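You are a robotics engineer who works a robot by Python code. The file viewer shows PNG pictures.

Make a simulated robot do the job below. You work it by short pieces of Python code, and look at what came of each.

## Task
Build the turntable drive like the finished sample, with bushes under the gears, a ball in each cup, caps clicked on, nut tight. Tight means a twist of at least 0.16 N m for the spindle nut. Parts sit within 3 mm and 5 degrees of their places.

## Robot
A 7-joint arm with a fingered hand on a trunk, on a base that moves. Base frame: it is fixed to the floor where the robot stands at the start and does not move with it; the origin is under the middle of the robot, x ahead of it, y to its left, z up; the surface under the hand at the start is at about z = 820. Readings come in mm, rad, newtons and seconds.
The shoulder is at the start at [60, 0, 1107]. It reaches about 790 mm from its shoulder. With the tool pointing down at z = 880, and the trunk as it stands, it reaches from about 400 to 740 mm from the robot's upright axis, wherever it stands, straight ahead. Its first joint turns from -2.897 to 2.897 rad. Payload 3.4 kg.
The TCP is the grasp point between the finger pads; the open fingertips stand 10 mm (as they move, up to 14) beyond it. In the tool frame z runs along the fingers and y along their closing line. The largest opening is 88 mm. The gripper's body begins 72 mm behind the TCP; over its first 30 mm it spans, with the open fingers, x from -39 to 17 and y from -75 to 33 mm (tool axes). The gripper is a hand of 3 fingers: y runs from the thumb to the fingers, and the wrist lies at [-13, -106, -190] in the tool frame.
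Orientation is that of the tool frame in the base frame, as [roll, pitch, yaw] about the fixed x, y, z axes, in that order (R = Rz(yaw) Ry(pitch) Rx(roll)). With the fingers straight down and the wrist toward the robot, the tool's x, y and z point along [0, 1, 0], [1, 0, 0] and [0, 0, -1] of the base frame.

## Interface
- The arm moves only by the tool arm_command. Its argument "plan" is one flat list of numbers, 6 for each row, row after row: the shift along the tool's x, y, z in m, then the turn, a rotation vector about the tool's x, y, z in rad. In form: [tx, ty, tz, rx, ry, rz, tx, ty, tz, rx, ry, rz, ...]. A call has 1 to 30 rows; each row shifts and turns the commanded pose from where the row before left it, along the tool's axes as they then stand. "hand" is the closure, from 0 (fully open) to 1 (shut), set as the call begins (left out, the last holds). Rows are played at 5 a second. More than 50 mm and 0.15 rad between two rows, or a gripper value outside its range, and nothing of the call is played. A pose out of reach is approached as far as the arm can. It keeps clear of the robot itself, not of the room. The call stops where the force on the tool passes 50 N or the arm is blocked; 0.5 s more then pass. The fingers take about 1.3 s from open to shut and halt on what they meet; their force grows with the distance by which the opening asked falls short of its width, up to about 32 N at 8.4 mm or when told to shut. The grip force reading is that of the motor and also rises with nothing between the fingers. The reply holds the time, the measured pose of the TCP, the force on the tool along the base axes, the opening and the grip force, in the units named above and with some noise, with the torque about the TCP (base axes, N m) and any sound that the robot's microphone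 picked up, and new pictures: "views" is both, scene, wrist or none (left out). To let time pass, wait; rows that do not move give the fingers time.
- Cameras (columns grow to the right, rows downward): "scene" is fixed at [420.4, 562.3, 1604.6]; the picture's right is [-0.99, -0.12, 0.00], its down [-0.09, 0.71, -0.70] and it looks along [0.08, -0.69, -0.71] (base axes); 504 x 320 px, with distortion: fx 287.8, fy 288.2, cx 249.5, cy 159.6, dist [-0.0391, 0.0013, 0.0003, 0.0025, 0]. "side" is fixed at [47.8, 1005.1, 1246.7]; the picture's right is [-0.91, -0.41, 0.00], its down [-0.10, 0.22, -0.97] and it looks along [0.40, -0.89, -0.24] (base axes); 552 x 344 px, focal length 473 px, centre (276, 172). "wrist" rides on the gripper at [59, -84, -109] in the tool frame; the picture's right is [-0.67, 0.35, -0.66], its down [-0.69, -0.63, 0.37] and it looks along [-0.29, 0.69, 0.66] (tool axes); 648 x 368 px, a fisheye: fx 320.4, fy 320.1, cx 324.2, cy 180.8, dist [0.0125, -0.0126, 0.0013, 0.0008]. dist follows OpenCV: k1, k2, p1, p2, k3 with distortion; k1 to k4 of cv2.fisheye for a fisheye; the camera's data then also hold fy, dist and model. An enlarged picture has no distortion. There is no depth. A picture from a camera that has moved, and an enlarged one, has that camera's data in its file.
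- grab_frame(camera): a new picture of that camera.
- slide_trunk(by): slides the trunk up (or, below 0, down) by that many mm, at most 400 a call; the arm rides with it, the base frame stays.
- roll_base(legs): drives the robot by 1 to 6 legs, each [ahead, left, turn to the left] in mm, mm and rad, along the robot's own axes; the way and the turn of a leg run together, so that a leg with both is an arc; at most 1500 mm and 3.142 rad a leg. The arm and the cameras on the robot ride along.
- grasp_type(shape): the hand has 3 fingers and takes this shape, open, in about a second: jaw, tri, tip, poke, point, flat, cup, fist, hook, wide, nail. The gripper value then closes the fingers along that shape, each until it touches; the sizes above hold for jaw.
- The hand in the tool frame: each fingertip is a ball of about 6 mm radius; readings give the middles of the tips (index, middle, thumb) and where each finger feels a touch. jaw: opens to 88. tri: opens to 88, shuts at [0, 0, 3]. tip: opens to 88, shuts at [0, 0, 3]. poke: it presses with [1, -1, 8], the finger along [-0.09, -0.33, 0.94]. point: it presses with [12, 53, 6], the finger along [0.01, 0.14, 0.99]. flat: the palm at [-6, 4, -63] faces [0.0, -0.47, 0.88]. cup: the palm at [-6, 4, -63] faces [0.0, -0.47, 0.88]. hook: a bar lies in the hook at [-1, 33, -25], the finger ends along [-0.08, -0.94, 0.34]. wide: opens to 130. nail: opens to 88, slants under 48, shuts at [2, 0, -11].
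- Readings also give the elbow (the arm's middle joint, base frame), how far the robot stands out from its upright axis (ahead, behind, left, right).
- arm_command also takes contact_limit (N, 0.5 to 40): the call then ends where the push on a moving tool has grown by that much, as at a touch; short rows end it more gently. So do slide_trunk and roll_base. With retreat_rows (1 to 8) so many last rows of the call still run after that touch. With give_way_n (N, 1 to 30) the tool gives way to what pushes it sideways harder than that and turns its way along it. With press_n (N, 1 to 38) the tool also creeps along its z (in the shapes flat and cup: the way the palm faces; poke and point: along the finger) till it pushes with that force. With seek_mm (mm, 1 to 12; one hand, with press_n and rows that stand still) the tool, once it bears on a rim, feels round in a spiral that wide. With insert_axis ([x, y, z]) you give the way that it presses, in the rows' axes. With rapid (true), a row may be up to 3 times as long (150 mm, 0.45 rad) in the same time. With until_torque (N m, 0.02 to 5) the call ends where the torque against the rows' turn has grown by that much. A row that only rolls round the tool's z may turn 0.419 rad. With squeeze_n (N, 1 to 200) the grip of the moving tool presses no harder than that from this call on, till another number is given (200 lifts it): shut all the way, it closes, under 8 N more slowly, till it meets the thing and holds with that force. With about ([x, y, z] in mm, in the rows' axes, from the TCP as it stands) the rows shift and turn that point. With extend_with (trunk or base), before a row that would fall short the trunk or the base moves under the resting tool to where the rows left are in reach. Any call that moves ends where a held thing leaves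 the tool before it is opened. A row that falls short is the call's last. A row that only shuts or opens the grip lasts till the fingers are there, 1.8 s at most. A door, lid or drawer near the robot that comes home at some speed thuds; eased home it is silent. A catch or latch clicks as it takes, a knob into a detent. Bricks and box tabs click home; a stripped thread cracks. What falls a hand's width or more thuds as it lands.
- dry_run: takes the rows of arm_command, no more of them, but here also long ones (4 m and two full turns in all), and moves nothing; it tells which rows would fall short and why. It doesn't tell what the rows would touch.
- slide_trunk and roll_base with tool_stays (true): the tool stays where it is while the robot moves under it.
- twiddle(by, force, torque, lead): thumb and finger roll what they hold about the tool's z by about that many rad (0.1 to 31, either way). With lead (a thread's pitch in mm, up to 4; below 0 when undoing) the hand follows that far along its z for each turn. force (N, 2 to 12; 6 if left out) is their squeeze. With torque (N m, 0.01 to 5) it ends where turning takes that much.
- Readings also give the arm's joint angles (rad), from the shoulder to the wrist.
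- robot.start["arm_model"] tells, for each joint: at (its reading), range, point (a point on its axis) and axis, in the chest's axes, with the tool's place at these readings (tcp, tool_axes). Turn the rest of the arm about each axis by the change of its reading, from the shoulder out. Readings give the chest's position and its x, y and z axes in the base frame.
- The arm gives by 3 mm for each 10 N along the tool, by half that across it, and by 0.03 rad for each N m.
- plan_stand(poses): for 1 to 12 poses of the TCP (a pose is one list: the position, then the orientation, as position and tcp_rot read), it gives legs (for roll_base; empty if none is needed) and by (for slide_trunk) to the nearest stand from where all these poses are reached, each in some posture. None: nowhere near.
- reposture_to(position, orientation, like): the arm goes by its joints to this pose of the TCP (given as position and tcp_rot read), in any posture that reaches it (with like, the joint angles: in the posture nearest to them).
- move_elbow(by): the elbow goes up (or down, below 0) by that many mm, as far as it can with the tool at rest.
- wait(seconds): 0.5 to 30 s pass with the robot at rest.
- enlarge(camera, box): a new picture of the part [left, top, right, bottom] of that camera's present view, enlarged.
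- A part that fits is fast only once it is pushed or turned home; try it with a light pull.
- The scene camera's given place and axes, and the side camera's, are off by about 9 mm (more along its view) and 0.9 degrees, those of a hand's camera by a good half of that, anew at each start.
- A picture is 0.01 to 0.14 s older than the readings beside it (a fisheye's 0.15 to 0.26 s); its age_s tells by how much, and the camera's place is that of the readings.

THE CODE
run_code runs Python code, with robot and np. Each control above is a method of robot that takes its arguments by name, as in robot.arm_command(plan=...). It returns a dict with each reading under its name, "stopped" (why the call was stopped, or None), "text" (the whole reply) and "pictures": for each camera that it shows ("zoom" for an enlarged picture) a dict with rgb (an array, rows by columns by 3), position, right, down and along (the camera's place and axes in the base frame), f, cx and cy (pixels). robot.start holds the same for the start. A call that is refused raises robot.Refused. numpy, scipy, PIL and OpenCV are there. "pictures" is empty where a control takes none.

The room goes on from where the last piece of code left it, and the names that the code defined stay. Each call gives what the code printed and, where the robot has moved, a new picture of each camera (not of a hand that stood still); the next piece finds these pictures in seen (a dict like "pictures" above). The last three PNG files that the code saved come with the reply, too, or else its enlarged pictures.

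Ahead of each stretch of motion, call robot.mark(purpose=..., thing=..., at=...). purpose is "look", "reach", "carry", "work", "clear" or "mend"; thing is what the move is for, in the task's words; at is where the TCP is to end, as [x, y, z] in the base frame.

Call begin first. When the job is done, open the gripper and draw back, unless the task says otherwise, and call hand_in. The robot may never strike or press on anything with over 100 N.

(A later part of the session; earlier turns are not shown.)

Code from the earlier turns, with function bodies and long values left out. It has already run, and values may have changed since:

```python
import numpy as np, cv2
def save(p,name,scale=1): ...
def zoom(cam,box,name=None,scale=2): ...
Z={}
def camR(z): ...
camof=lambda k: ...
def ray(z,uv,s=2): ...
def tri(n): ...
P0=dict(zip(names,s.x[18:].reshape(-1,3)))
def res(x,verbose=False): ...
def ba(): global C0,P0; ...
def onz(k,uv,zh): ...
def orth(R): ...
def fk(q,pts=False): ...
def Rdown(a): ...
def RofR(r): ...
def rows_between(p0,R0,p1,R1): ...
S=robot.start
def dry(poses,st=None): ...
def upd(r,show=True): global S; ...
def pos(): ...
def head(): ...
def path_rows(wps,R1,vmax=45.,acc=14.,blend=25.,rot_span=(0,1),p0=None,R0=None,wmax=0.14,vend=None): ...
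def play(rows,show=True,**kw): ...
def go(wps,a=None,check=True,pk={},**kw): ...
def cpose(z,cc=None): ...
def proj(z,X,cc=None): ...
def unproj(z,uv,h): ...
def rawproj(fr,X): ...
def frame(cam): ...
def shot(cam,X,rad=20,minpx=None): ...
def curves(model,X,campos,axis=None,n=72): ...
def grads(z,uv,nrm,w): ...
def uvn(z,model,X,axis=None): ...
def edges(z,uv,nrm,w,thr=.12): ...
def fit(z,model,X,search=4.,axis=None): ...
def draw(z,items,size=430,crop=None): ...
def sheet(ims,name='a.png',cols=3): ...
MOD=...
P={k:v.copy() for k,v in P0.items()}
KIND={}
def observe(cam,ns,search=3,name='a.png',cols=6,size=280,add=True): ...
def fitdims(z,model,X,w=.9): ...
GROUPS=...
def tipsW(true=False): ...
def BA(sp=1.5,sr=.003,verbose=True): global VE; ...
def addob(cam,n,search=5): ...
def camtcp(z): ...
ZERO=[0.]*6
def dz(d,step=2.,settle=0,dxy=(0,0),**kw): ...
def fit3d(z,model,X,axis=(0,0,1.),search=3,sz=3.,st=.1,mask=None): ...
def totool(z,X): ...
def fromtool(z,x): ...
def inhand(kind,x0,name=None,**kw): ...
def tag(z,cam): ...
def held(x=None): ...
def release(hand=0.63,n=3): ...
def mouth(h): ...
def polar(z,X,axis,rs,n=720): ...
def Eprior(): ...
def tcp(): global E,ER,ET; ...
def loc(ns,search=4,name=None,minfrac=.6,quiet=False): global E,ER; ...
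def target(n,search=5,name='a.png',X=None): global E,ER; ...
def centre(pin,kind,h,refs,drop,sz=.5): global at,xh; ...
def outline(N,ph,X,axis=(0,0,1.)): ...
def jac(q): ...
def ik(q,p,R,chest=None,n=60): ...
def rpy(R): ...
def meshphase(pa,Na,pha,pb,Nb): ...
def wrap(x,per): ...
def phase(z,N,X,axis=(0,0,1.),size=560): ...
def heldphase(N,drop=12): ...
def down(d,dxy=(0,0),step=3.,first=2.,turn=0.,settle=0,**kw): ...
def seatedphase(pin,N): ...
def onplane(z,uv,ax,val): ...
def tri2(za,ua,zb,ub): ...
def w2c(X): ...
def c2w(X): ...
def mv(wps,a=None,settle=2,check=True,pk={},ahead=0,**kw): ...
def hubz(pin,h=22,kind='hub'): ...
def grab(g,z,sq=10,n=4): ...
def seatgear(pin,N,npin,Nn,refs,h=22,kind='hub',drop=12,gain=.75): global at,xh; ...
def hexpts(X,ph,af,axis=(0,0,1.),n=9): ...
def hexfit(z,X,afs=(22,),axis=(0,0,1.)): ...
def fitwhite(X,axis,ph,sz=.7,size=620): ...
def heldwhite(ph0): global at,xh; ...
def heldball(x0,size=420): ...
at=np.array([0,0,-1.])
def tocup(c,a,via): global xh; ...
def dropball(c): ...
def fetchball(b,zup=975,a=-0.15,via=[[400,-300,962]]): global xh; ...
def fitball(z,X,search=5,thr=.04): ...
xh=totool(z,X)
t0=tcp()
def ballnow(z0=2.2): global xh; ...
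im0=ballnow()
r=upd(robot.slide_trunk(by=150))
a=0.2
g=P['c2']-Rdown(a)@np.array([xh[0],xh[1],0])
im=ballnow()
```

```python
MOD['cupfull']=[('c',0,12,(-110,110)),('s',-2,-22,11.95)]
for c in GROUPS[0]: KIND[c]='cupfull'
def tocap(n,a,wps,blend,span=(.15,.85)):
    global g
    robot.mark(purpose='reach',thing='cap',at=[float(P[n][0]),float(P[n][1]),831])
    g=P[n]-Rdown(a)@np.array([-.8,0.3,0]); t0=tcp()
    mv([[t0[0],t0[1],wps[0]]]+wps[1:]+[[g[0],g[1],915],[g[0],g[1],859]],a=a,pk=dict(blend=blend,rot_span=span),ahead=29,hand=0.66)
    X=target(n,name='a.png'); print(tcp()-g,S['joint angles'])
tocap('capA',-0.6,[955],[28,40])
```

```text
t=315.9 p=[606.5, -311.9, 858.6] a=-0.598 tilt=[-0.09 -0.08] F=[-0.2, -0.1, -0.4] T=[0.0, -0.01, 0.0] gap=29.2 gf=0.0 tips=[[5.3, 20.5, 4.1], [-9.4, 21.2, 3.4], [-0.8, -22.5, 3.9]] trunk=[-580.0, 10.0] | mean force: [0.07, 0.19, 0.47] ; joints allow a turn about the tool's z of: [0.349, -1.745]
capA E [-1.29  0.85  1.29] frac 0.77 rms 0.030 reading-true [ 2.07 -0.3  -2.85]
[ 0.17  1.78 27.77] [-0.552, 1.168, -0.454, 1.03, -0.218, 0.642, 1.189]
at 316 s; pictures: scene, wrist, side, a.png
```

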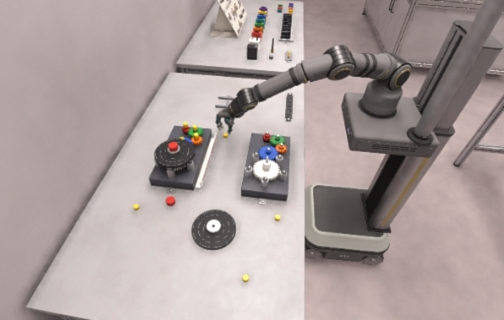

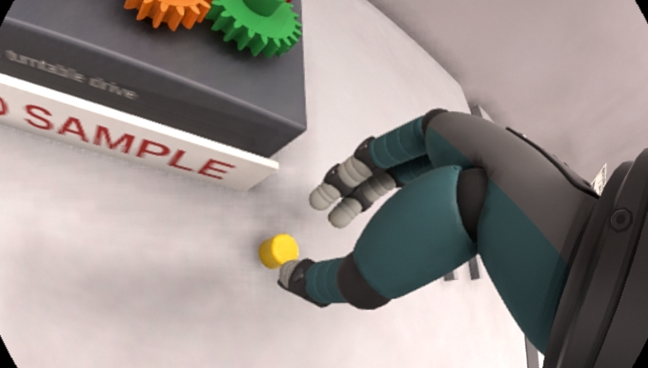

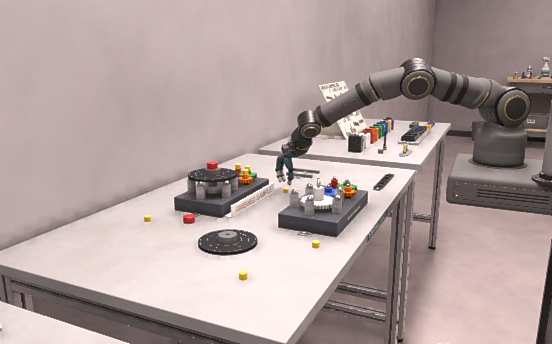

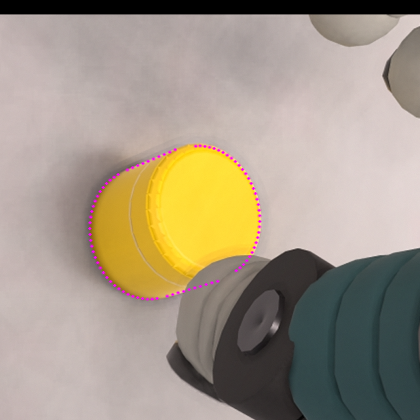

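```python
E=Eprior(); print('prior',E)
z=shot('wrist',P['capA']-E,16); X=P['capA']-E
m=[('c',-.6,8.2,'far'),('c',-14.2,8.45,'near'),('s',-2,-13,8.5),('c',-4.8,8.5,(-60,60))]
print(fitdims(z,m,X,.5)); X,inf=fit(z,m,X,3); print(P['capA']-X)
ims=[draw(z,[(m,X)],size=640,crop=(X-[0,0,6],15))]
T=tcp()+np.array(S['fingertips'])@frame('wrist')['tR'].T; zs=shot('side',P['capA']+[0,0,12],35)
ims.append(draw(zs,[([('b',6.)],t) for t in T]+[(MOD['cap'],P['capA'])],size=640,crop=(P['capA']+[0,0,12],32))); sheet(ims,'a.png',2)
```

```text
prior [ 0.39  0.28 -0.78]
[('c', np.float64(8.1)), ('c', np.float64(8.37)), ('s', np.float64(8.47)), ('c', np.float64(8.4))]
[-0.86 -0.37 -0.78]
at 316 s; pictures: a.png
```

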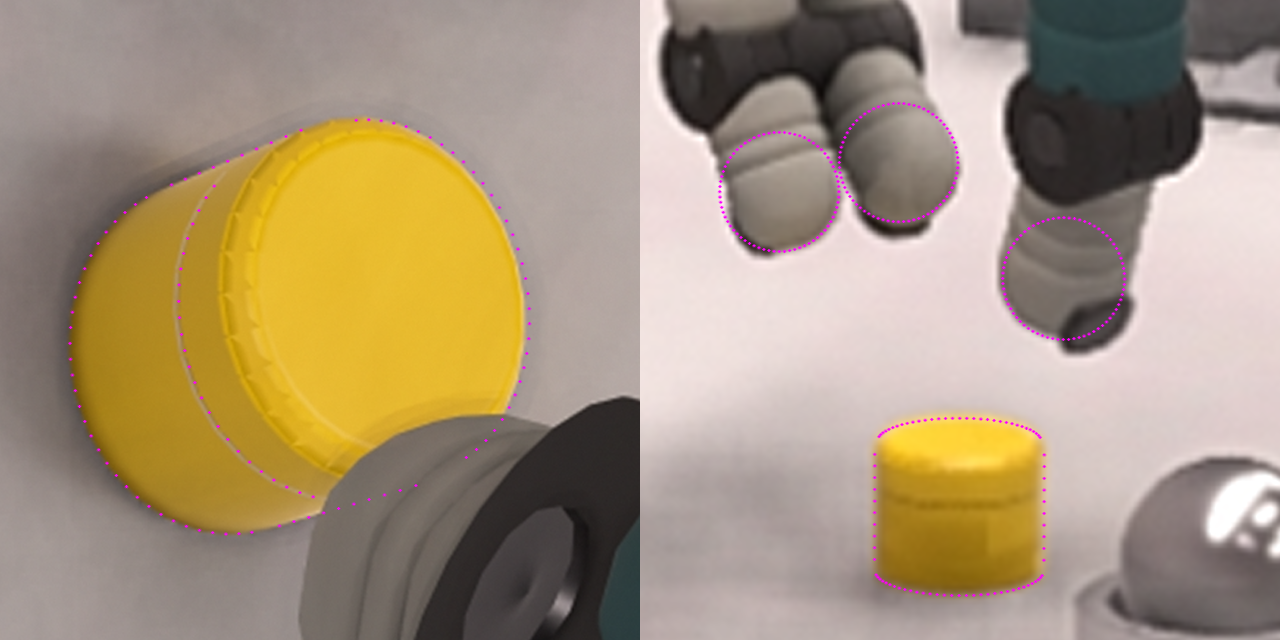

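```python
MOD['cap']=[('c',-.6,8.1,'far'),('c',-14.2,8.37,'near'),('s',-2,-13,8.47),('c',-4.8,8.4,(-60,60))]
X=target('capA',name=None); print(tcp()-g)
def pickcap(n):
    global xh,at
    grab(g,831.0,sq=8,n=5); xh,at,im0=inhand('cap',[-1,0.5,-2.7],sz=.4)
    assert S['grip_force']>4 and S['finger_gap']>4 and -4.2<xh[0]<2.5
    return im0
REF=['spin','pinB','pinO','pinG','pinM','c1','c2','c3','c4']
def captopin(pin,a,via,blend,span=(.15,.85)):
    global xh,at
    robot.mark(purpose='carry',thing='cap',at=[float(P[pin][0]),float(P[pin][1]),903])
    g=P[pin]-Rdown(a)@np.array([xh[0],xh[1],0]); t0=tcp()
    mv([[t0[0],t0[1],via[0]]]+via[1:]+[[g[0],g[1],950],[g[0],g[1],921]],a=a,pk=dict(blend=blend,rot_span=span,acc=10),ahead=20); assert not S['stopped']
    loc(REF,name='a.png',minfrac=.65); xh,at,im=inhand('cap',xh,sz=.4); print('mouth - pin',mouth(14.2)-P[pin],S['joint angles']); return im
im0=pickcap('capA'); im=captopin('pinM',0.3,[948],[50,26]); sheet([im0,im],'b.png',2)
ims=[]
for cam in('side','scene'):
    z=shot(cam,held()-[0,0,15],30); ims.append(draw(z,[(MOD['cap'],held(),frame('wrist')['tR']@at),(MOD['pin'][:2],P['pinM'])],size=520,crop=(held()-[0,0,15],26)))
sheet(ims,'c.png',2)
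```

```text
capA E [-1.1   0.33  0.47] frac 0.78 rms 0.032 reading-true [ 1.87  0.22 -2.03]
[ 0.37  1.26 26.96]
t=317.2 p=[604.7, -315.8, 830.7] a=-0.596 tilt=[ 0.08 -0.05] F=[-0.7, -0.3, 0.4] T=[0.0, 0.0, -0.01] gap=29.2 gf=0.1 tips=[[5.3, 20.5, 4.1], [-9.4, 21.2, 3.4], [-0.8, -22.5, 3.9]] trunk=[-580.0, 10.0] | joints allow a turn about the tool's z of: [0.349, -1.745]
t=318.9 p=[604.7, -315.7, 830.5] a=-0.598 tilt=[-0.03  0.02] F=[-0.3, -0.5, -0.2] T=[-0.04, 0.02, 0.01] gap=10.6 gf=5.8 tips=[[5.6, 8.7, 2.8], [-9.6, 6.6, 2.6], [0.1, -15.0, 1.7]] trunk=[-580.0, 10.0] | mean force: [-0.07, -0.07, 0.04] ; touch: [[2.8, 4.7, 3.1], [-5.8, 4.0, 2.7], [0.4, -11.0, 1.2]] ; joints allow a turn about the tool's z of: [0.349, -1.745]
in hand [-0.52 -1.51 -3.76] tilt(deg, tool x,y) [1.56 0.34] frac 0.65 rms 0.028
t=322.2 p=[434.6, -269.0, 921.2] a=0.296 tilt=[ 0.   -0.12] F=[-0.5, 0.0, -0.4] T=[0.0, 0.03, 0.0] gap=8.7 gf=5.4 tips=[[5.6, 8.7, 2.8], [-9.9, 6.7, 3.9], [-0.8, -15.8, 3.0]] trunk=[-580.0, 10.0] | mean force: [-0.12, 0.0, 0.04] ; touch: [[3.5, 4.2, 2.2], [-6.1, 3.3, 1.4], [-1.4, -10.7, 2.2]] ; joints allow a turn about the tool's z of: [0.0, 0.0]
E [-0.7  -1.01  1.05] rot [-0.   -0.01  0.  ] sd [0.1  0.07 0.18] {'pinB': [-0.4, -0.2], 'pinO': [0.0, -0.1], 'pinG': [0.1, 0.2], 'c1': [0.4, -0.0], 'c2': [-0.0, 0.2]} reading-true [1.24 1.22 0.48]
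in hand [-1.26 -2.14 -3.84] tilt(deg, tool x,y) [ 0.34 -1.42] frac 0.67 rms 0.026
mouth - pin [-1.54 -0.9  10.97] [-0.398, 0.387, -0.066, 2.096, -0.316, 0.014, 0.361]
at 322 s; pictures: scene, wrist, side, a.png, b.png, c.png
```

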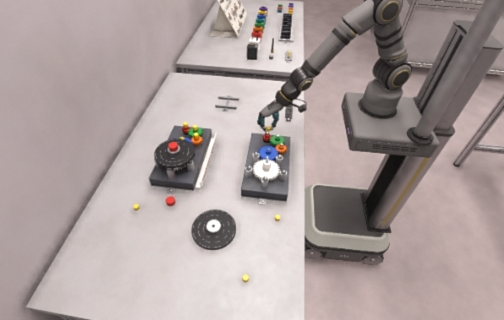

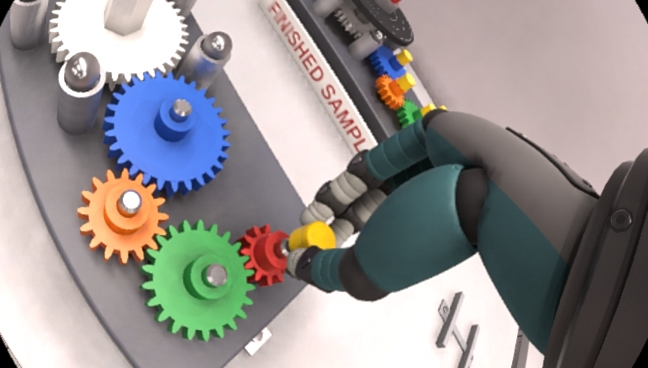

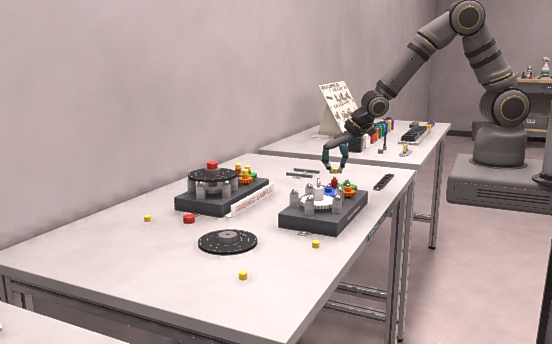

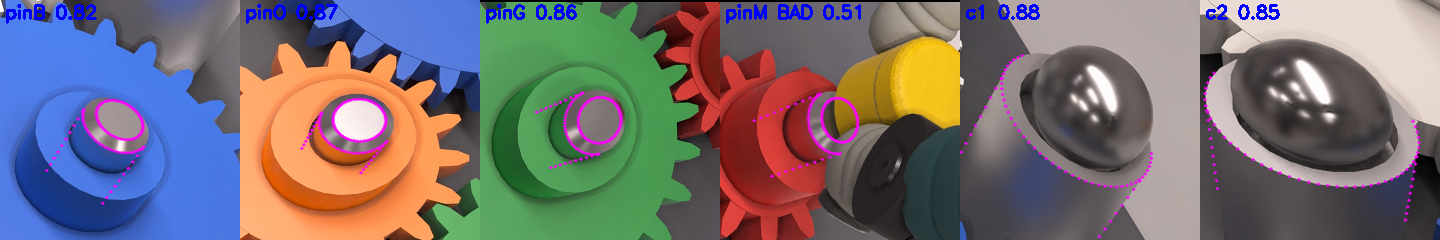

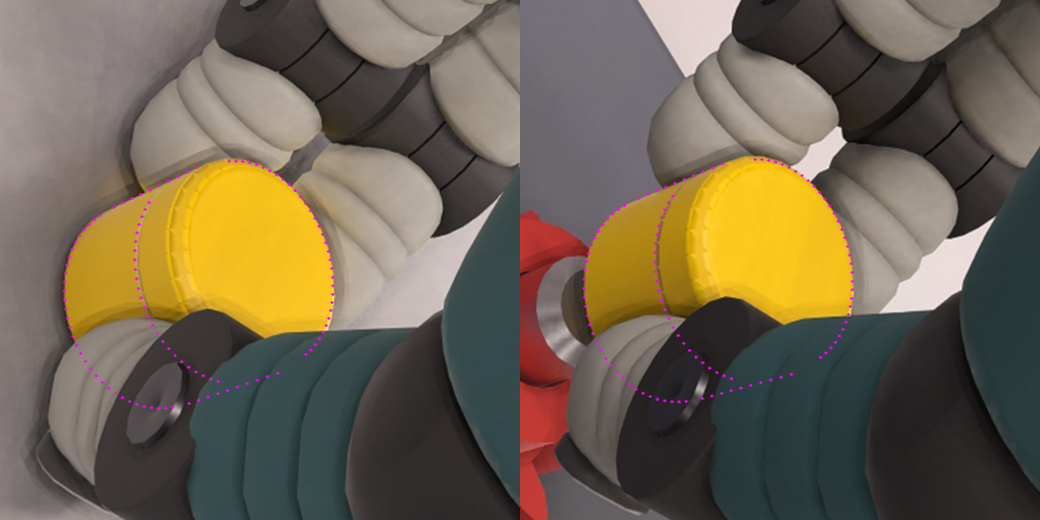

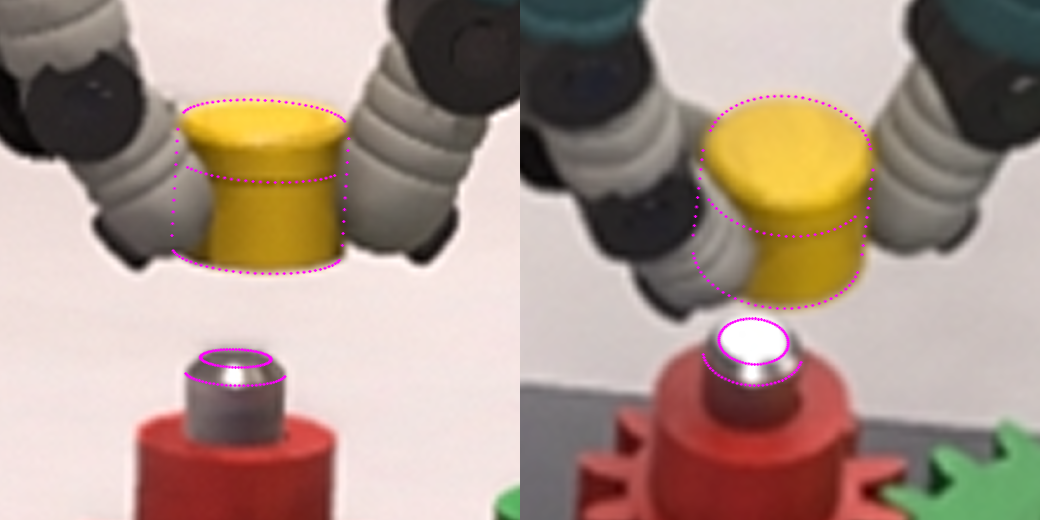

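```python
def capstate(pin,name=None):
    global xh,at
    loc(REF,minfrac=.65,quiet=True); xh,at,im=inhand('cap',xh,sz=.5); print('cap top',held()-P[pin]*[1,1,0],'mouth - pin',mouth(14.2)-P[pin])
    if name:
        ims=[im]
        for cam in('side','scene'):
            z=shot(cam,P[pin],30); ims.append(draw(z,[(MOD['cap'][:3],P[pin]+[0,0,6.2])],size=520,crop=(P[pin],24)))
        sheet(ims,name,3)
d=P['pinM']-mouth(12); down(7.5,d[:2]*.85,first=3,step=3,settle=2); capstate('pinM')
d=P['pinM']-mouth(12); assert np.hypot(*d[:2])<1.7
down(13,d[:2]*.7,first=1,step=1.5,contact_limit=4); capstate('pinM','a.png')
```

```text
t=323.3 p=[435.4, -269.0, 912.4] a=0.296 tilt=[ 0.12 -0.08] F=[0.4, 0.1, 0.0] T=[-0.01, -0.02, -0.02] gap=8.7 gf=5.6 tips=[[5.6, 8.7, 2.8], [-9.9, 6.7, 3.9], [-0.8, -15.8, 3.0]] trunk=[-580.0, 10.0] | mean force: [0.43, -0.12, -0.06] ; touch: [[2.9, 4.1, 3.4], [-7.0, 3.1, 2.5], [-1.6, -11.3, 1.9]] ; joints allow a turn about the tool's z of: [3.142, 0.0]
in hand [-1.28 -1.9  -3.64] tilt(deg, tool x,y) [ 0.64 -1.2 ] frac 0.61 rms 0.023
cap top [  0.07  -0.45 916.52] mouth - pin [ 0.44 -0.51  2.93]
t=325.9 p=[435.2, -268.5, 904.0] a=0.296 tilt=[ 0.12 -0.08] F=[-0.2, -0.7, 2.2] T=[-0.01, 0.0, 0.02] gap=8.3 gf=7.7 tips=[[5.0, 7.6, 3.3], [-9.0, 6.5, 2.4], [-0.9, -14.5, 2.4]] trunk=[-580.0, 10.0] | touch: [[2.4, 4.6, 2.7], [-6.1, 4.1, 2.3], [-0.8, -10.2, 2.2]] ; joints allow a turn about the tool's z of: [3.142, 0.0] ; stopped in row 9: the force on the tool changed by as much as was asked; the commanded pose now lies on the row's line, as far along as the tool got
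STOPPED stopped in row 9: the force on the tool changed by as much as was asked; the commanded pose now lies on the row's line, as far along as the tool got
in hand [-1.12 -1.27 -4.23] tilt(deg, tool x,y) [1.09 0.12] frac 0.65 rms 0.023
cap top [  0.53   0.4  906.85] mouth - pin [ 0.62  0.09 -6.74]
at 326 s; pictures: scene, wrist, side, a.png
```

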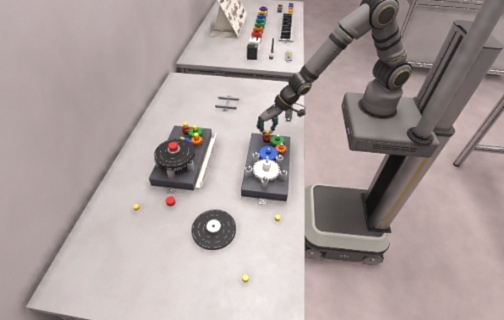

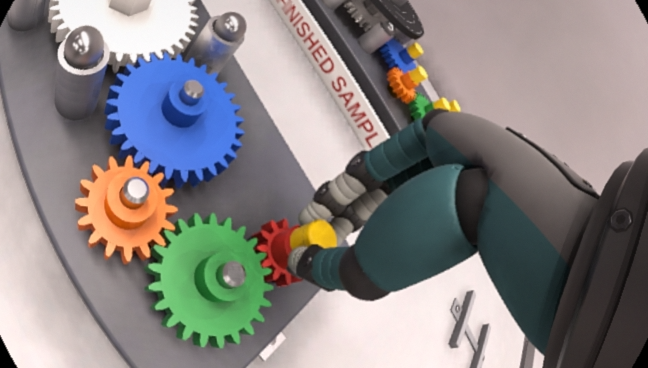

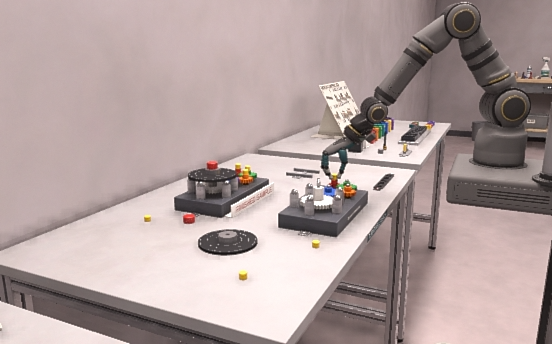

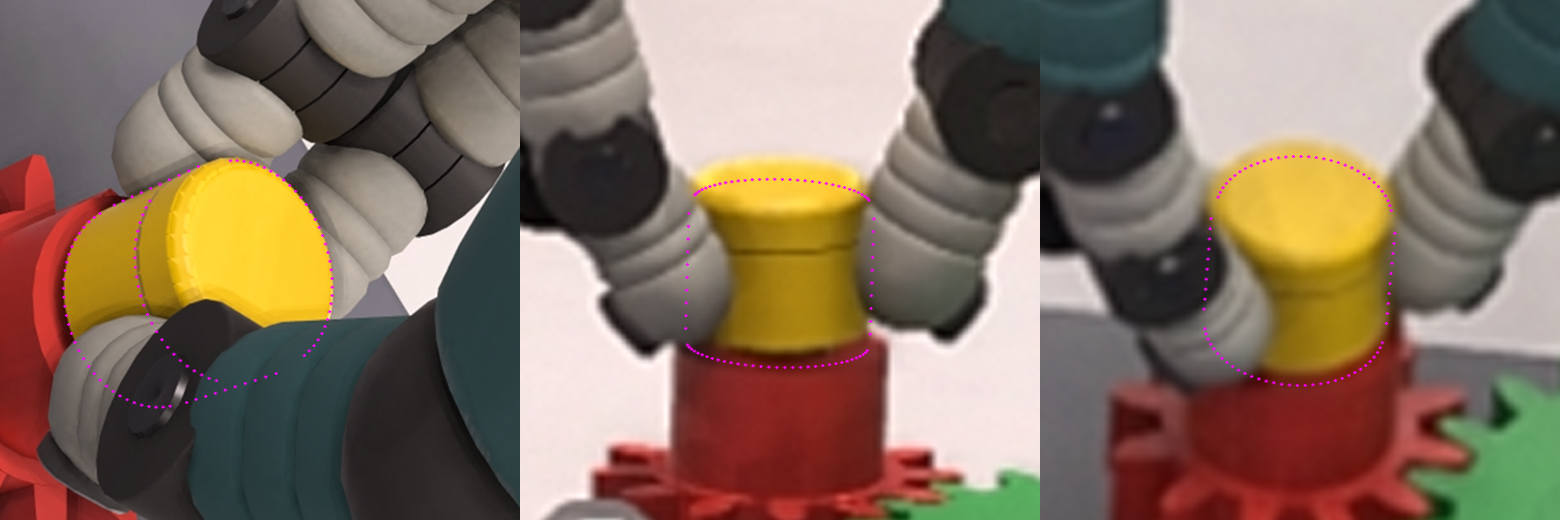

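```python
play([ZERO]*2,hand=1.0,squeeze_n=22)
dz(-8,step=.8,contact_limit=16); capstate('pinM','a.png')
```

```text
t=326.5 p=[434.8, -268.2, 903.7] a=0.296 tilt=[ 0.12 -0.08] F=[-0.1, -0.2, 1.6] T=[-0.01, 0.01, 0.05] gap=7.7 gf=15.4 tips=[[3.2, 8.4, 3.1], [-10.5, 5.8, 2.9], [0.2, -13.2, 2.1]] trunk=[-580.0, 10.0] | mean force: [-0.33, 0.2, 1.81] ; touch: [[1.0, 5.5, 3.3], [-8.0, 4.0, 2.0], [-1.2, -9.9, 2.2]] ; joints allow a turn about the tool's z of: [3.142, 0.0]
t=328.8 p=[434.0, -268.7, 900.6] a=0.298 tilt=[ 0.41 -0.05] F=[-3.7, 1.0, 14.8] T=[-0.05, -0.03, -0.01] gap=5.9 gf=22.0 tips=[[5.8, 3.0, 2.2], [-9.9, 7.0, 3.4], [0.1, -11.9, 1.9]] trunk=[-580.0, 10.0] | touch: [[4.3, 3.0, 2.9], [-7.4, 4.9, 3.3], [-1.2, -8.8, 1.0]] ; joints allow a turn about the tool's z of: [3.142, -3.491]
in hand [-4.24  1.5  -4.12] tilt(deg, tool x,y) [1.53 0.35] frac 0.39 rms 0.027
cap top [  2.75  -0.98 904.55] mouth - pin [ 2.89 -1.38 -9.03]
at 329 s; pictures: scene, wrist, side, a.png
```

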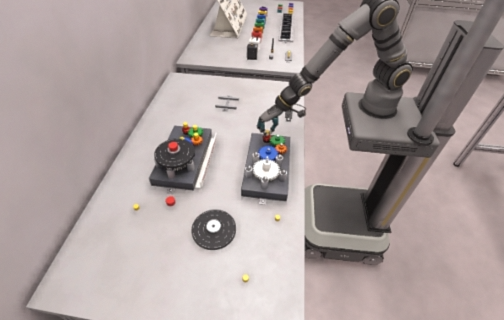

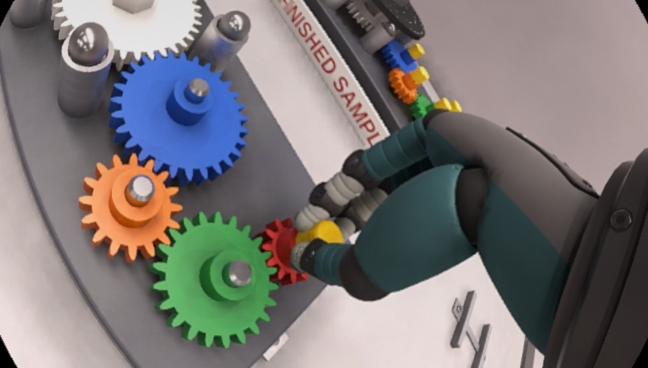

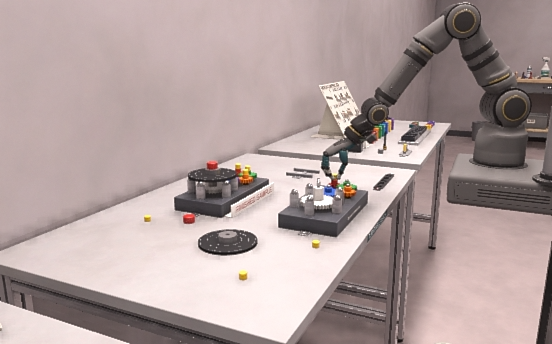

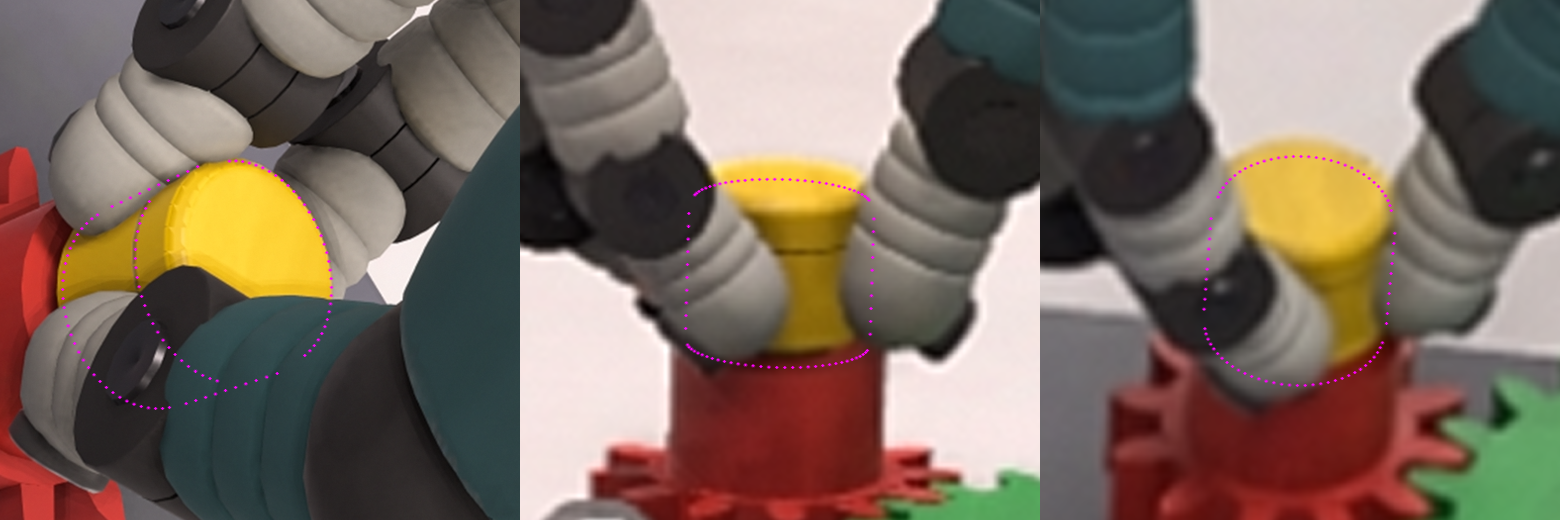

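```python
dz(5.5,step=2.75,settle=0)
release(0.68)
def triobj(X,model,cams=('side','scene'),search=2.5,rad=20,size=330):
    A=np.zeros((3,3));b=np.zeros(3);zs=[]
    for cam in cams:
        z=shot(cam,X,rad); Xi,inf=fit(z,model,X,search); p=cpose(z)[0]; d=(Xi-p)/np.linalg.norm(Xi-p); M=np.eye(3)-np.outer(d,d); A+=M;b+=M@p; zs.append((z,Xi))
    return np.linalg.solve(A,b),[draw(z,[(model,Xi)],size=size,crop=(Xi-[0,0,6],rad)) for z,Xi in zs]
mc=[('c',-.6,8.1,'far'),('s',-2,-11,8.47)]; ims=[]
for n in('ScapM','ScapG','ScapO'):
    X,im=triobj(P0[n]+[-.8,-2,1.2],mc); print(n,X); ims+=im
X,im=triobj(P['pinM']+[0,0,8],mc); print('mine',X); ims+=im
X,im=triobj(P['capD'],mc); print('loose',X)
sheet(ims,'a.png',4)
```

```text
t=329.7 p=[434.8, -268.4, 900.4] a=0.295 tilt=[ 0.23 -0.05] F=[-3.1, 3.4, 3.9] T=[-0.02, 0.0, -0.01] gap=6.4 gf=21.7 tips=[[6.1, 3.8, 2.1], [-7.7, 7.8, 3.2], [0.3, -13.2, 2.1]] trunk=[-580.0, 10.0] | touch: [[4.9, 1.7, 1.8], [-7.1, 4.7, 4.1], [-0.1, -9.6, 2.4]] ; joints allow a turn about the tool's z of: [3.142, 0.0]
t=331.7 p=[435.3, -268.7, 901.7] a=0.295 tilt=[ 0.12 -0.08] F=[-0.3, -0.2, 0.0] T=[-0.02, -0.02, 0.01] gap=29.3 gf=0.1 tips=[[5.5, 20.3, 2.8], [-8.8, 20.4, 2.7], [-0.1, -20.6, 1.9]] trunk=[-580.0, 10.0] | mean force: [1.36, 2.95, 0.49] ; joints allow a turn about the tool's z of: [3.142, 0.0]
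ScapM [ 753.36 -276.04  906.69]
ScapG [ 712.18 -264.28  906.67]
ScapO [ 697.36 -220.71  906.36]
mine [ 419.87 -180.49  994.3 ]
loose [453.09 256.23 833.41]
at 332 s; pictures: scene, wrist, side, a.png
```

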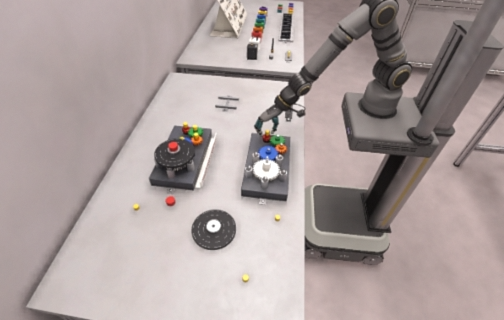

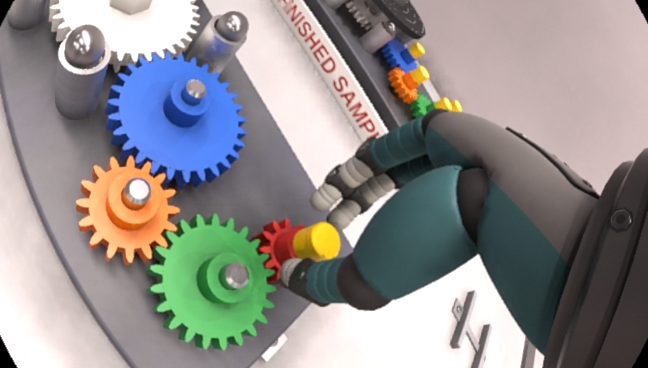

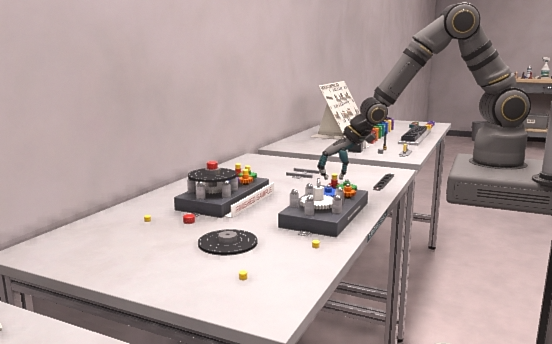

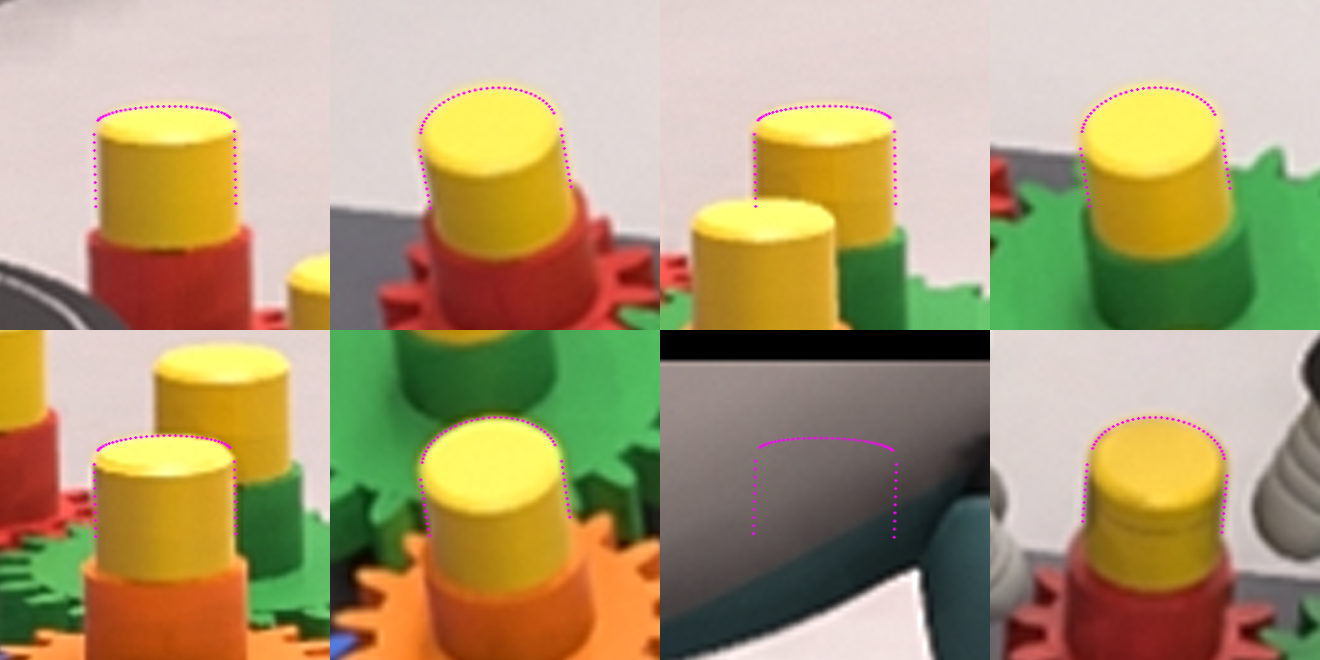

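```python
def heightfit(cam,xy,z0,model,rng=3,rad=18,size=420):
    cv=(lambda X:w2c(X)) if cam=='wrist' else (lambda X:np.array(X,float))
    X=np.r_[xy[:2],z0]; z=shot(cam,cv(X),rad+4); best=[]
    if z is None: return None,np.zeros((size,size,3),np.uint8)
    for dzz in np.arange(-rng,rng+.01,.1):
        uv,nrm,I=uvn(z,model,cv(X+[0,0,dzz])); best.append((np.minimum(grads(z,uv,nrm,1.)[1].mean(1),1.5 if cam=='wrist' else 4).mean(),dzz))
    b=max(best); return round(z0+b[1],2),draw(z,[(model,cv(X+[0,0,b[1]]))],size=size,crop=(cv(X-[0,0,6]),rad))
mtop=[('c',-.6,8.1,(120,240)),('c',-14.2,8.37,(-50,50)),('c',-4.8,8.4,(-50,50))]
def capheight(pin,name='a.png',doloc=True):
    if doloc: loc(REF,minfrac=.65,quiet=True)
    o=[heightfit(c,P[pin],906.5,mtop) for c in('wrist','side','scene')]; print(pin,'cap top',[v[0] for v in o])
    if name: sheet([v[1] for v in o],name)
    return [v[1] for v in o]
capheight('pinM');
```

```text
pinM cap top [np.float64(907.1), np.float64(907.2), np.float64(907.5)]
at 332 s; pictures: a.png
```

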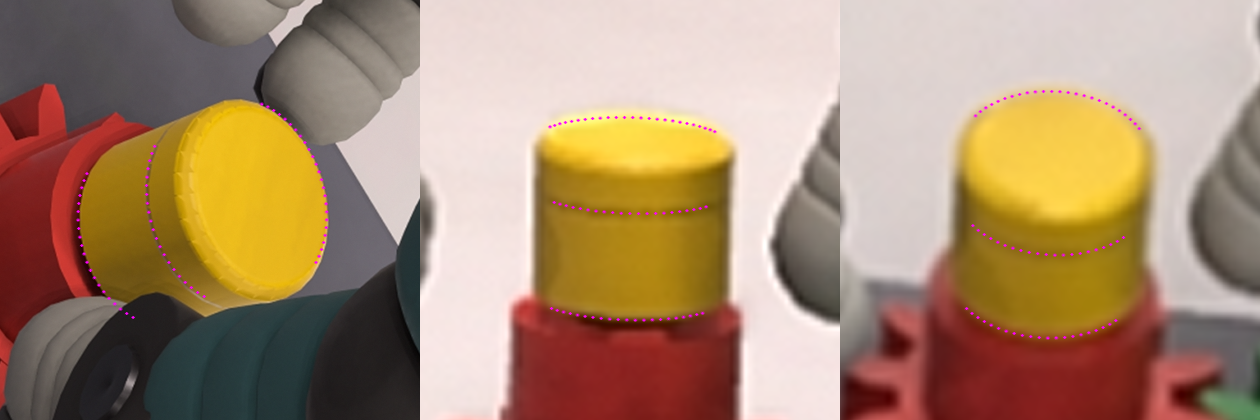

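```python
REF=[n for n in REF if n!='pinM']
robot.mark(purpose='clear',thing='cap',at=[434,-271,950])
tocap('capC',0.6,[965,[410,-60,972]],[28,50,35],span=(.2,.85))
im0=pickcap('capC'); im=captopin('pinB',0.25,[940,[395,-60,975]],[45,50,24]); sheet([im0,im],'b.png',2)
```

```text
t=334.8 p=[372.7, 53.2, 859.4] a=0.604 tilt=[0.01 0.15] F=[0.5, 0.5, 0.4] T=[0.01, 0.01, -0.01] gap=30.8 gf=0.2 tips=[[4.7, 20.8, 3.3], [-8.4, 21.0, 2.5], [0.4, -22.0, 2.0]] trunk=[-580.0, 10.0] | mean force: [0.3, 0.03, -0.22] ; joints allow a turn about the tool's z of: [0.873, -1.222]
capC E [-1.39 -2.    3.18] frac 0.80 rms 0.031 reading-true [ 1.79  1.11 -1.31]
[-2.83 -1.68 27.02] [-1.068, 0.997, -0.159, 1.278, -0.403, 0.293, 0.773]
t=336.1 p=[375.4, 54.4, 830.9] a=0.600 tilt=[0.07 0.26] F=[-0.4, -0.8, 3.8] T=[-0.05, 0.09, -0.02] gap=30.7 gf=0.1 tips=[[4.7, 20.8, 3.3], [-8.4, 21.0, 2.5], [0.4, -22.0, 2.0]] trunk=[-580.0, 10.0] | touch: [-, -, [3.0, -24.4, 10.0]] ; joints allow a turn about the tool's z of: [0.873, -1.222]
t=337.7 p=[375.2, 54.4, 830.9] a=0.600 tilt=[0.07 0.26] F=[-0.8, -0.9, 4.3] T=[-0.02, 0.08, -0.02] gap=9.6 gf=8.2 tips=[[4.9, 9.6, 2.5], [-8.6, 7.5, 3.1], [-0.1, -12.8, 1.7]] trunk=[-580.0, 10.0] | mean force: [-0.88, -0.86, 4.07] ; touch: [[2.5, 6.9, 3.2], [-7.3, 5.6, 3.0], [1.1, -9.8, 4.4]] ; joints allow a turn about the tool's z of: [0.873, -1.222]
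in hand [-1.22 -0.65 -2.78] tilt(deg, tool x,y) [0.53 0.86] frac 0.62 rms 0.018
t=341.3 p=[423.6, -182.8, 920.6] a=0.251 tilt=[-0.14 -0.51] F=[-0.1, -0.8, -0.7] T=[0.05, -0.01, 0.03] gap=9.0 gf=7.5 tips=[[4.6, 9.2, 2.6], [-9.0, 8.1, 4.6], [-2.1, -12.6, 2.1]] trunk=[-580.0, 10.0] | mean force: [0.12, 0.06, 0.1] ; touch: [[2.7, 6.0, 2.1], [-6.2, 5.0, 3.4], [-1.6, -8.8, 2.0]] ; joints allow a turn about the tool's z of: [2.269, -2.618]
E [-0.78 -3.36  0.43] rot [ 0.   -0.03 -0.13] sd [0.07 0.06 0.11] {'spin': [-0.2, -0.3], 'pinO': [-0.2, -0.0], 'c1': [0.4, 0.2], 'c2': [-0.4, -0.0], 'c3': [0.8, 0.2], 'c4': [0.1, 0.1]} reading-true [0.17 0.01 0.04]
in hand [-1.54  0.39 -3.6 ] tilt(deg, tool x,y) [ 0.28 -0.18] frac 0.61 rms 0.030
mouth - pin [ 1.21 -0.48 10.62] [-0.909, 0.497, -0.375, 1.958, -0.426, 0.122, 0.785]
at 341 s; pictures: scene, wrist, side, a.png, b.png
```

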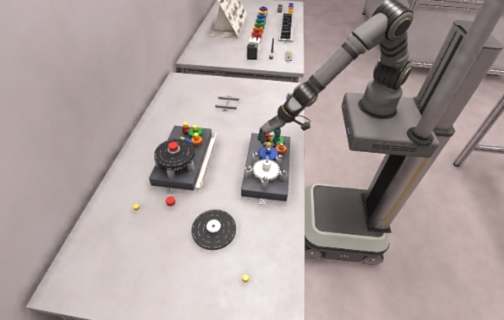

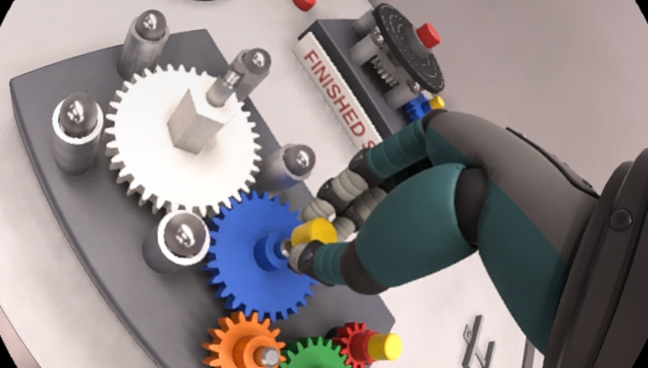

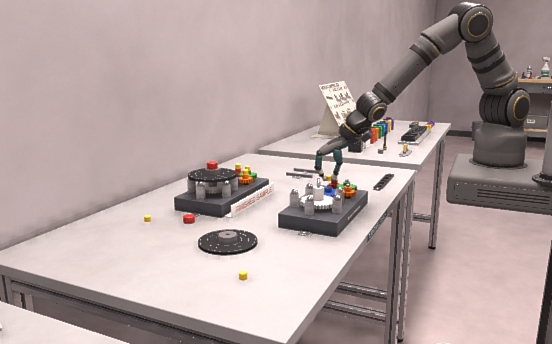

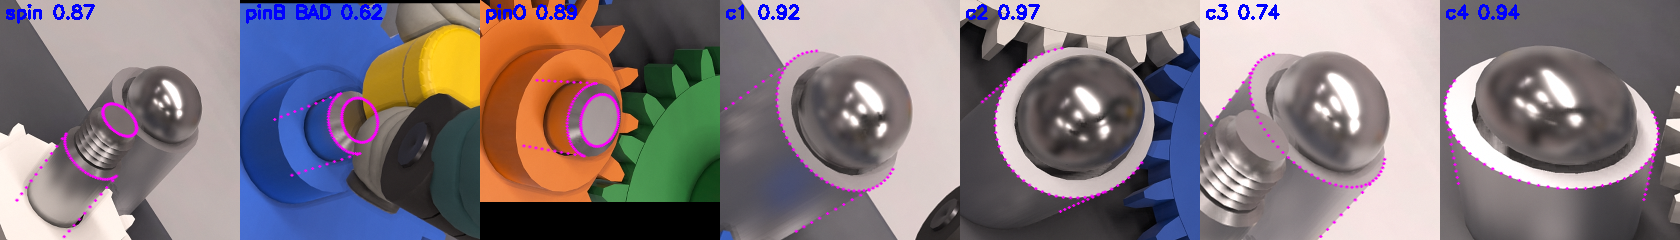

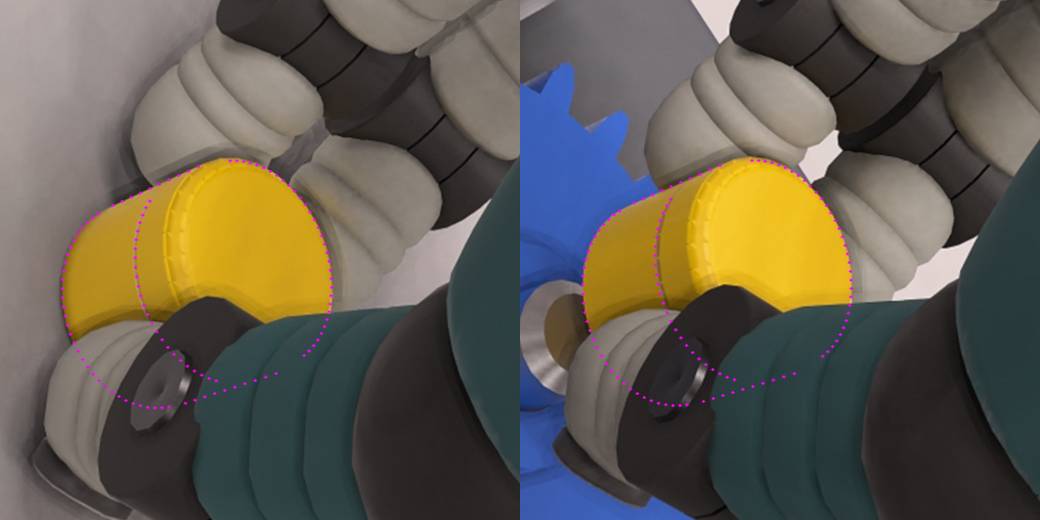

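```python
def setcap(pin,z0):
    global xh,at
    xh,at,im=inhand('cap',[xh[0],xh[1],z0],sz=.15)
    d=P[pin]-mouth(12); down(mouth(14.2)[2]-P[pin][2]-3,d[:2]*.85,first=3,step=3,settle=2)
    loc(REF,minfrac=.65,quiet=True); xh,at,im=inhand('cap',[xh[0],xh[1],z0],sz=.15); d=P[pin]-mouth(12); print('mouth - pin',-d); assert np.hypot(*d[:2])<1.7
    down(12,d[:2]*.7,first=1,step=1.5,contact_limit=4)
    loc(REF,minfrac=.65,quiet=True); zt=held()[2]; print('top',zt); assert zt<909.5
    robot.mark(purpose='clear',thing='cap',at=[float(P[pin][0]),float(P[pin][1]),950])
    release(0.67); capheight(pin,'c.png')
setcap('pinB',-4.2); REF.remove('pinB')
```

```text
in hand [-1.29 -0.03 -4.11] tilt(deg, tool x,y) [ 0.24 -0.01] frac 0.65 rms 0.032
t=342.3 p=[422.8, -182.5, 911.3] a=0.251 tilt=[-0.14 -0.51] F=[-0.1, 0.5, 0.0] T=[0.0, 0.03, -0.01] gap=8.6 gf=8.0 tips=[[4.6, 9.2, 2.6], [-9.0, 8.1, 4.6], [-1.7, -13.4, 3.4]] trunk=[-580.0, 10.0] | mean force: [-0.14, -0.13, 0.11] ; touch: [[2.9, 5.5, 1.8], [-7.0, 4.8, 3.2], [-0.9, -8.8, 1.8]] ; joints allow a turn about the tool's z of: [2.269, -2.618]
in hand [-2.19  0.13 -4.07] tilt(deg, tool x,y) [-3.13  0.65] frac 0.71 rms 0.032
mouth - pin [0.18 0.31 5.19]
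t=344.9 p=[422.6, -183.4, 902.8] a=0.251 tilt=[-0.14 -0.51] F=[0.8, -0.2, 2.1] T=[0.01, 0.0, -0.03] gap=8.2 gf=7.8 tips=[[4.6, 9.2, 2.6], [-8.8, 8.3, 3.7], [-1.7, -13.4, 3.4]] trunk=[-580.0, 10.0] | touch: [[2.9, 6.7, 1.6], [-7.5, 5.9, 2.9], [-1.2, -9.6, 2.3]] ; joints allow a turn about the tool's z of: [2.269, -2.618] ; stopped in row 9: the force on the tool changed by as much as was asked; the commanded pose now lies on the row's line, as far along as the tool got
STOPPED stopped in row 9: the force on the tool changed by as much as was asked; the commanded pose now lies on the row's line, as far along as the tool got
top 906.3283486097142
t=346.8 p=[422.5, -182.2, 901.5] a=0.251 tilt=[-0.14 -0.51] F=[-0.5, -0.2, 0.4] T=[0.0, 0.01, -0.02] gap=25.2 gf=0.0 tips=[[4.8, 20.0, 4.3], [-9.0, 20.0, 2.8], [-1.4, -20.7, 3.3]] trunk=[-580.0, 10.0] | mean force: [0.28, -0.03, 0.64] ; joints allow a turn about the tool's z of: [2.269, -2.618]
pinB cap top [np.float64(906.9), np.float64(907.4), np.float64(907.9)]
at 347 s; pictures: scene, wrist, side, c.png
```

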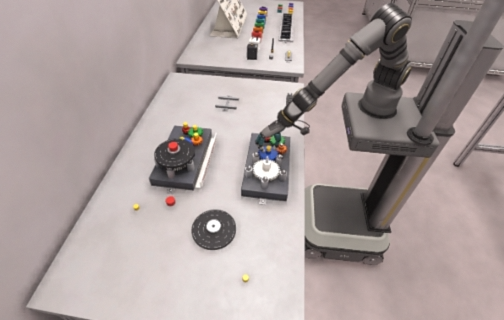

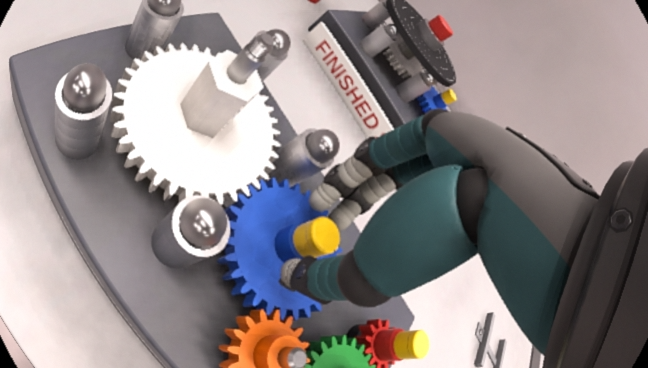

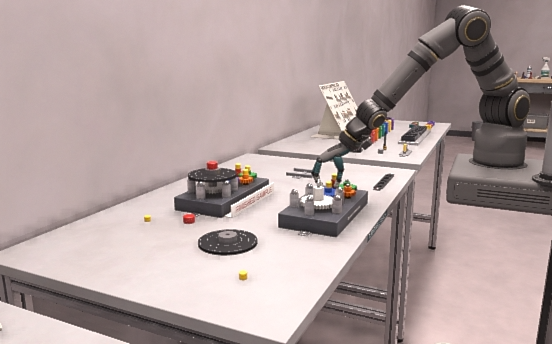

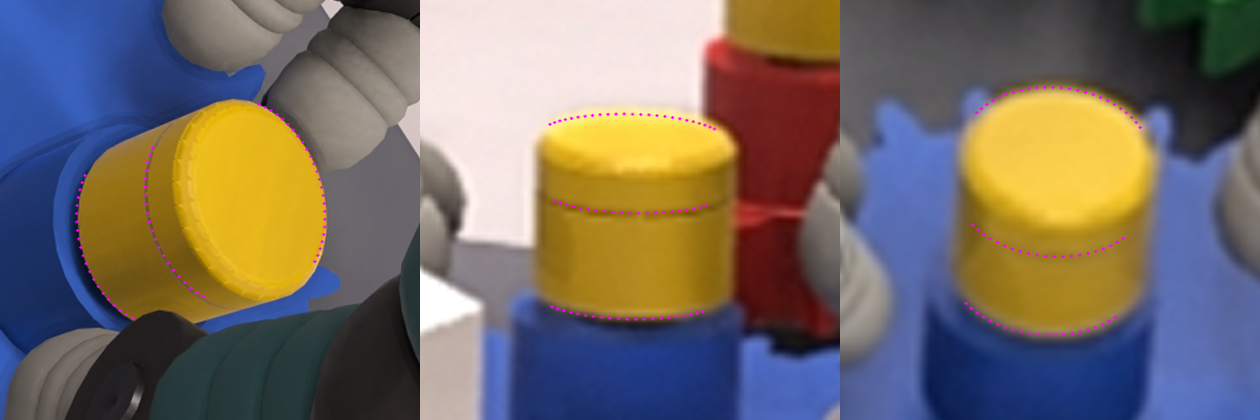

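```python
robot.mark(purpose='reach',thing='cap',at=[836,71,832])
t0=tcp(); print(S['robot x, y, heading'],S['chest position'])
mv([[t0[0],t0[1],975],[600,-440,990]],a=0.0,settle=0,pk=dict(blend=40,rot_span=(.2,1)))
r=upd(robot.roll_base(legs=[[0,513,0],[182,0,0]])); print(r['robot x, y, heading'],r['chest position'],r['joint angles'])
```

```text
[-52.2, -430.3, 0.002] [-52.2, -427.2, 1107.2]
t=350.5 p=[601.5, -437.1, 990.6] a=0.003 tilt=[0.15 0.34] F=[-0.7, 0.9, 0.0] T=[0.0, 0.01, 0.03] gap=25.2 gf=0.1 tips=[[4.8, 20.0, 4.3], [-9.0, 20.0, 2.8], [-1.4, -20.7, 3.3]] trunk=[-580.0, 10.0] | joints allow a turn about the tool's z of: [1.396, -1.047]
t=354.8 p=[783.7, 71.9, 989.6] a=0.003 tilt=[0.15 0.34] F=[0.2, 0.0, 0.3] T=[0.01, -0.04, 0.03] gap=25.2 gf=0.0 tips=[[4.8, 20.0, 4.3], [-9.0, 20.0, 2.8], [-1.4, -20.7, 3.3]] trunk=[-580.0, 10.0] | 
[128.7, 84.2, -0.0] [131.1, 83.8, 1106.4] [0.113, 0.695, 0.093, 1.333, -0.035, 0.469, -0.037]
at 355 s; pictures: scene, wrist, side
```

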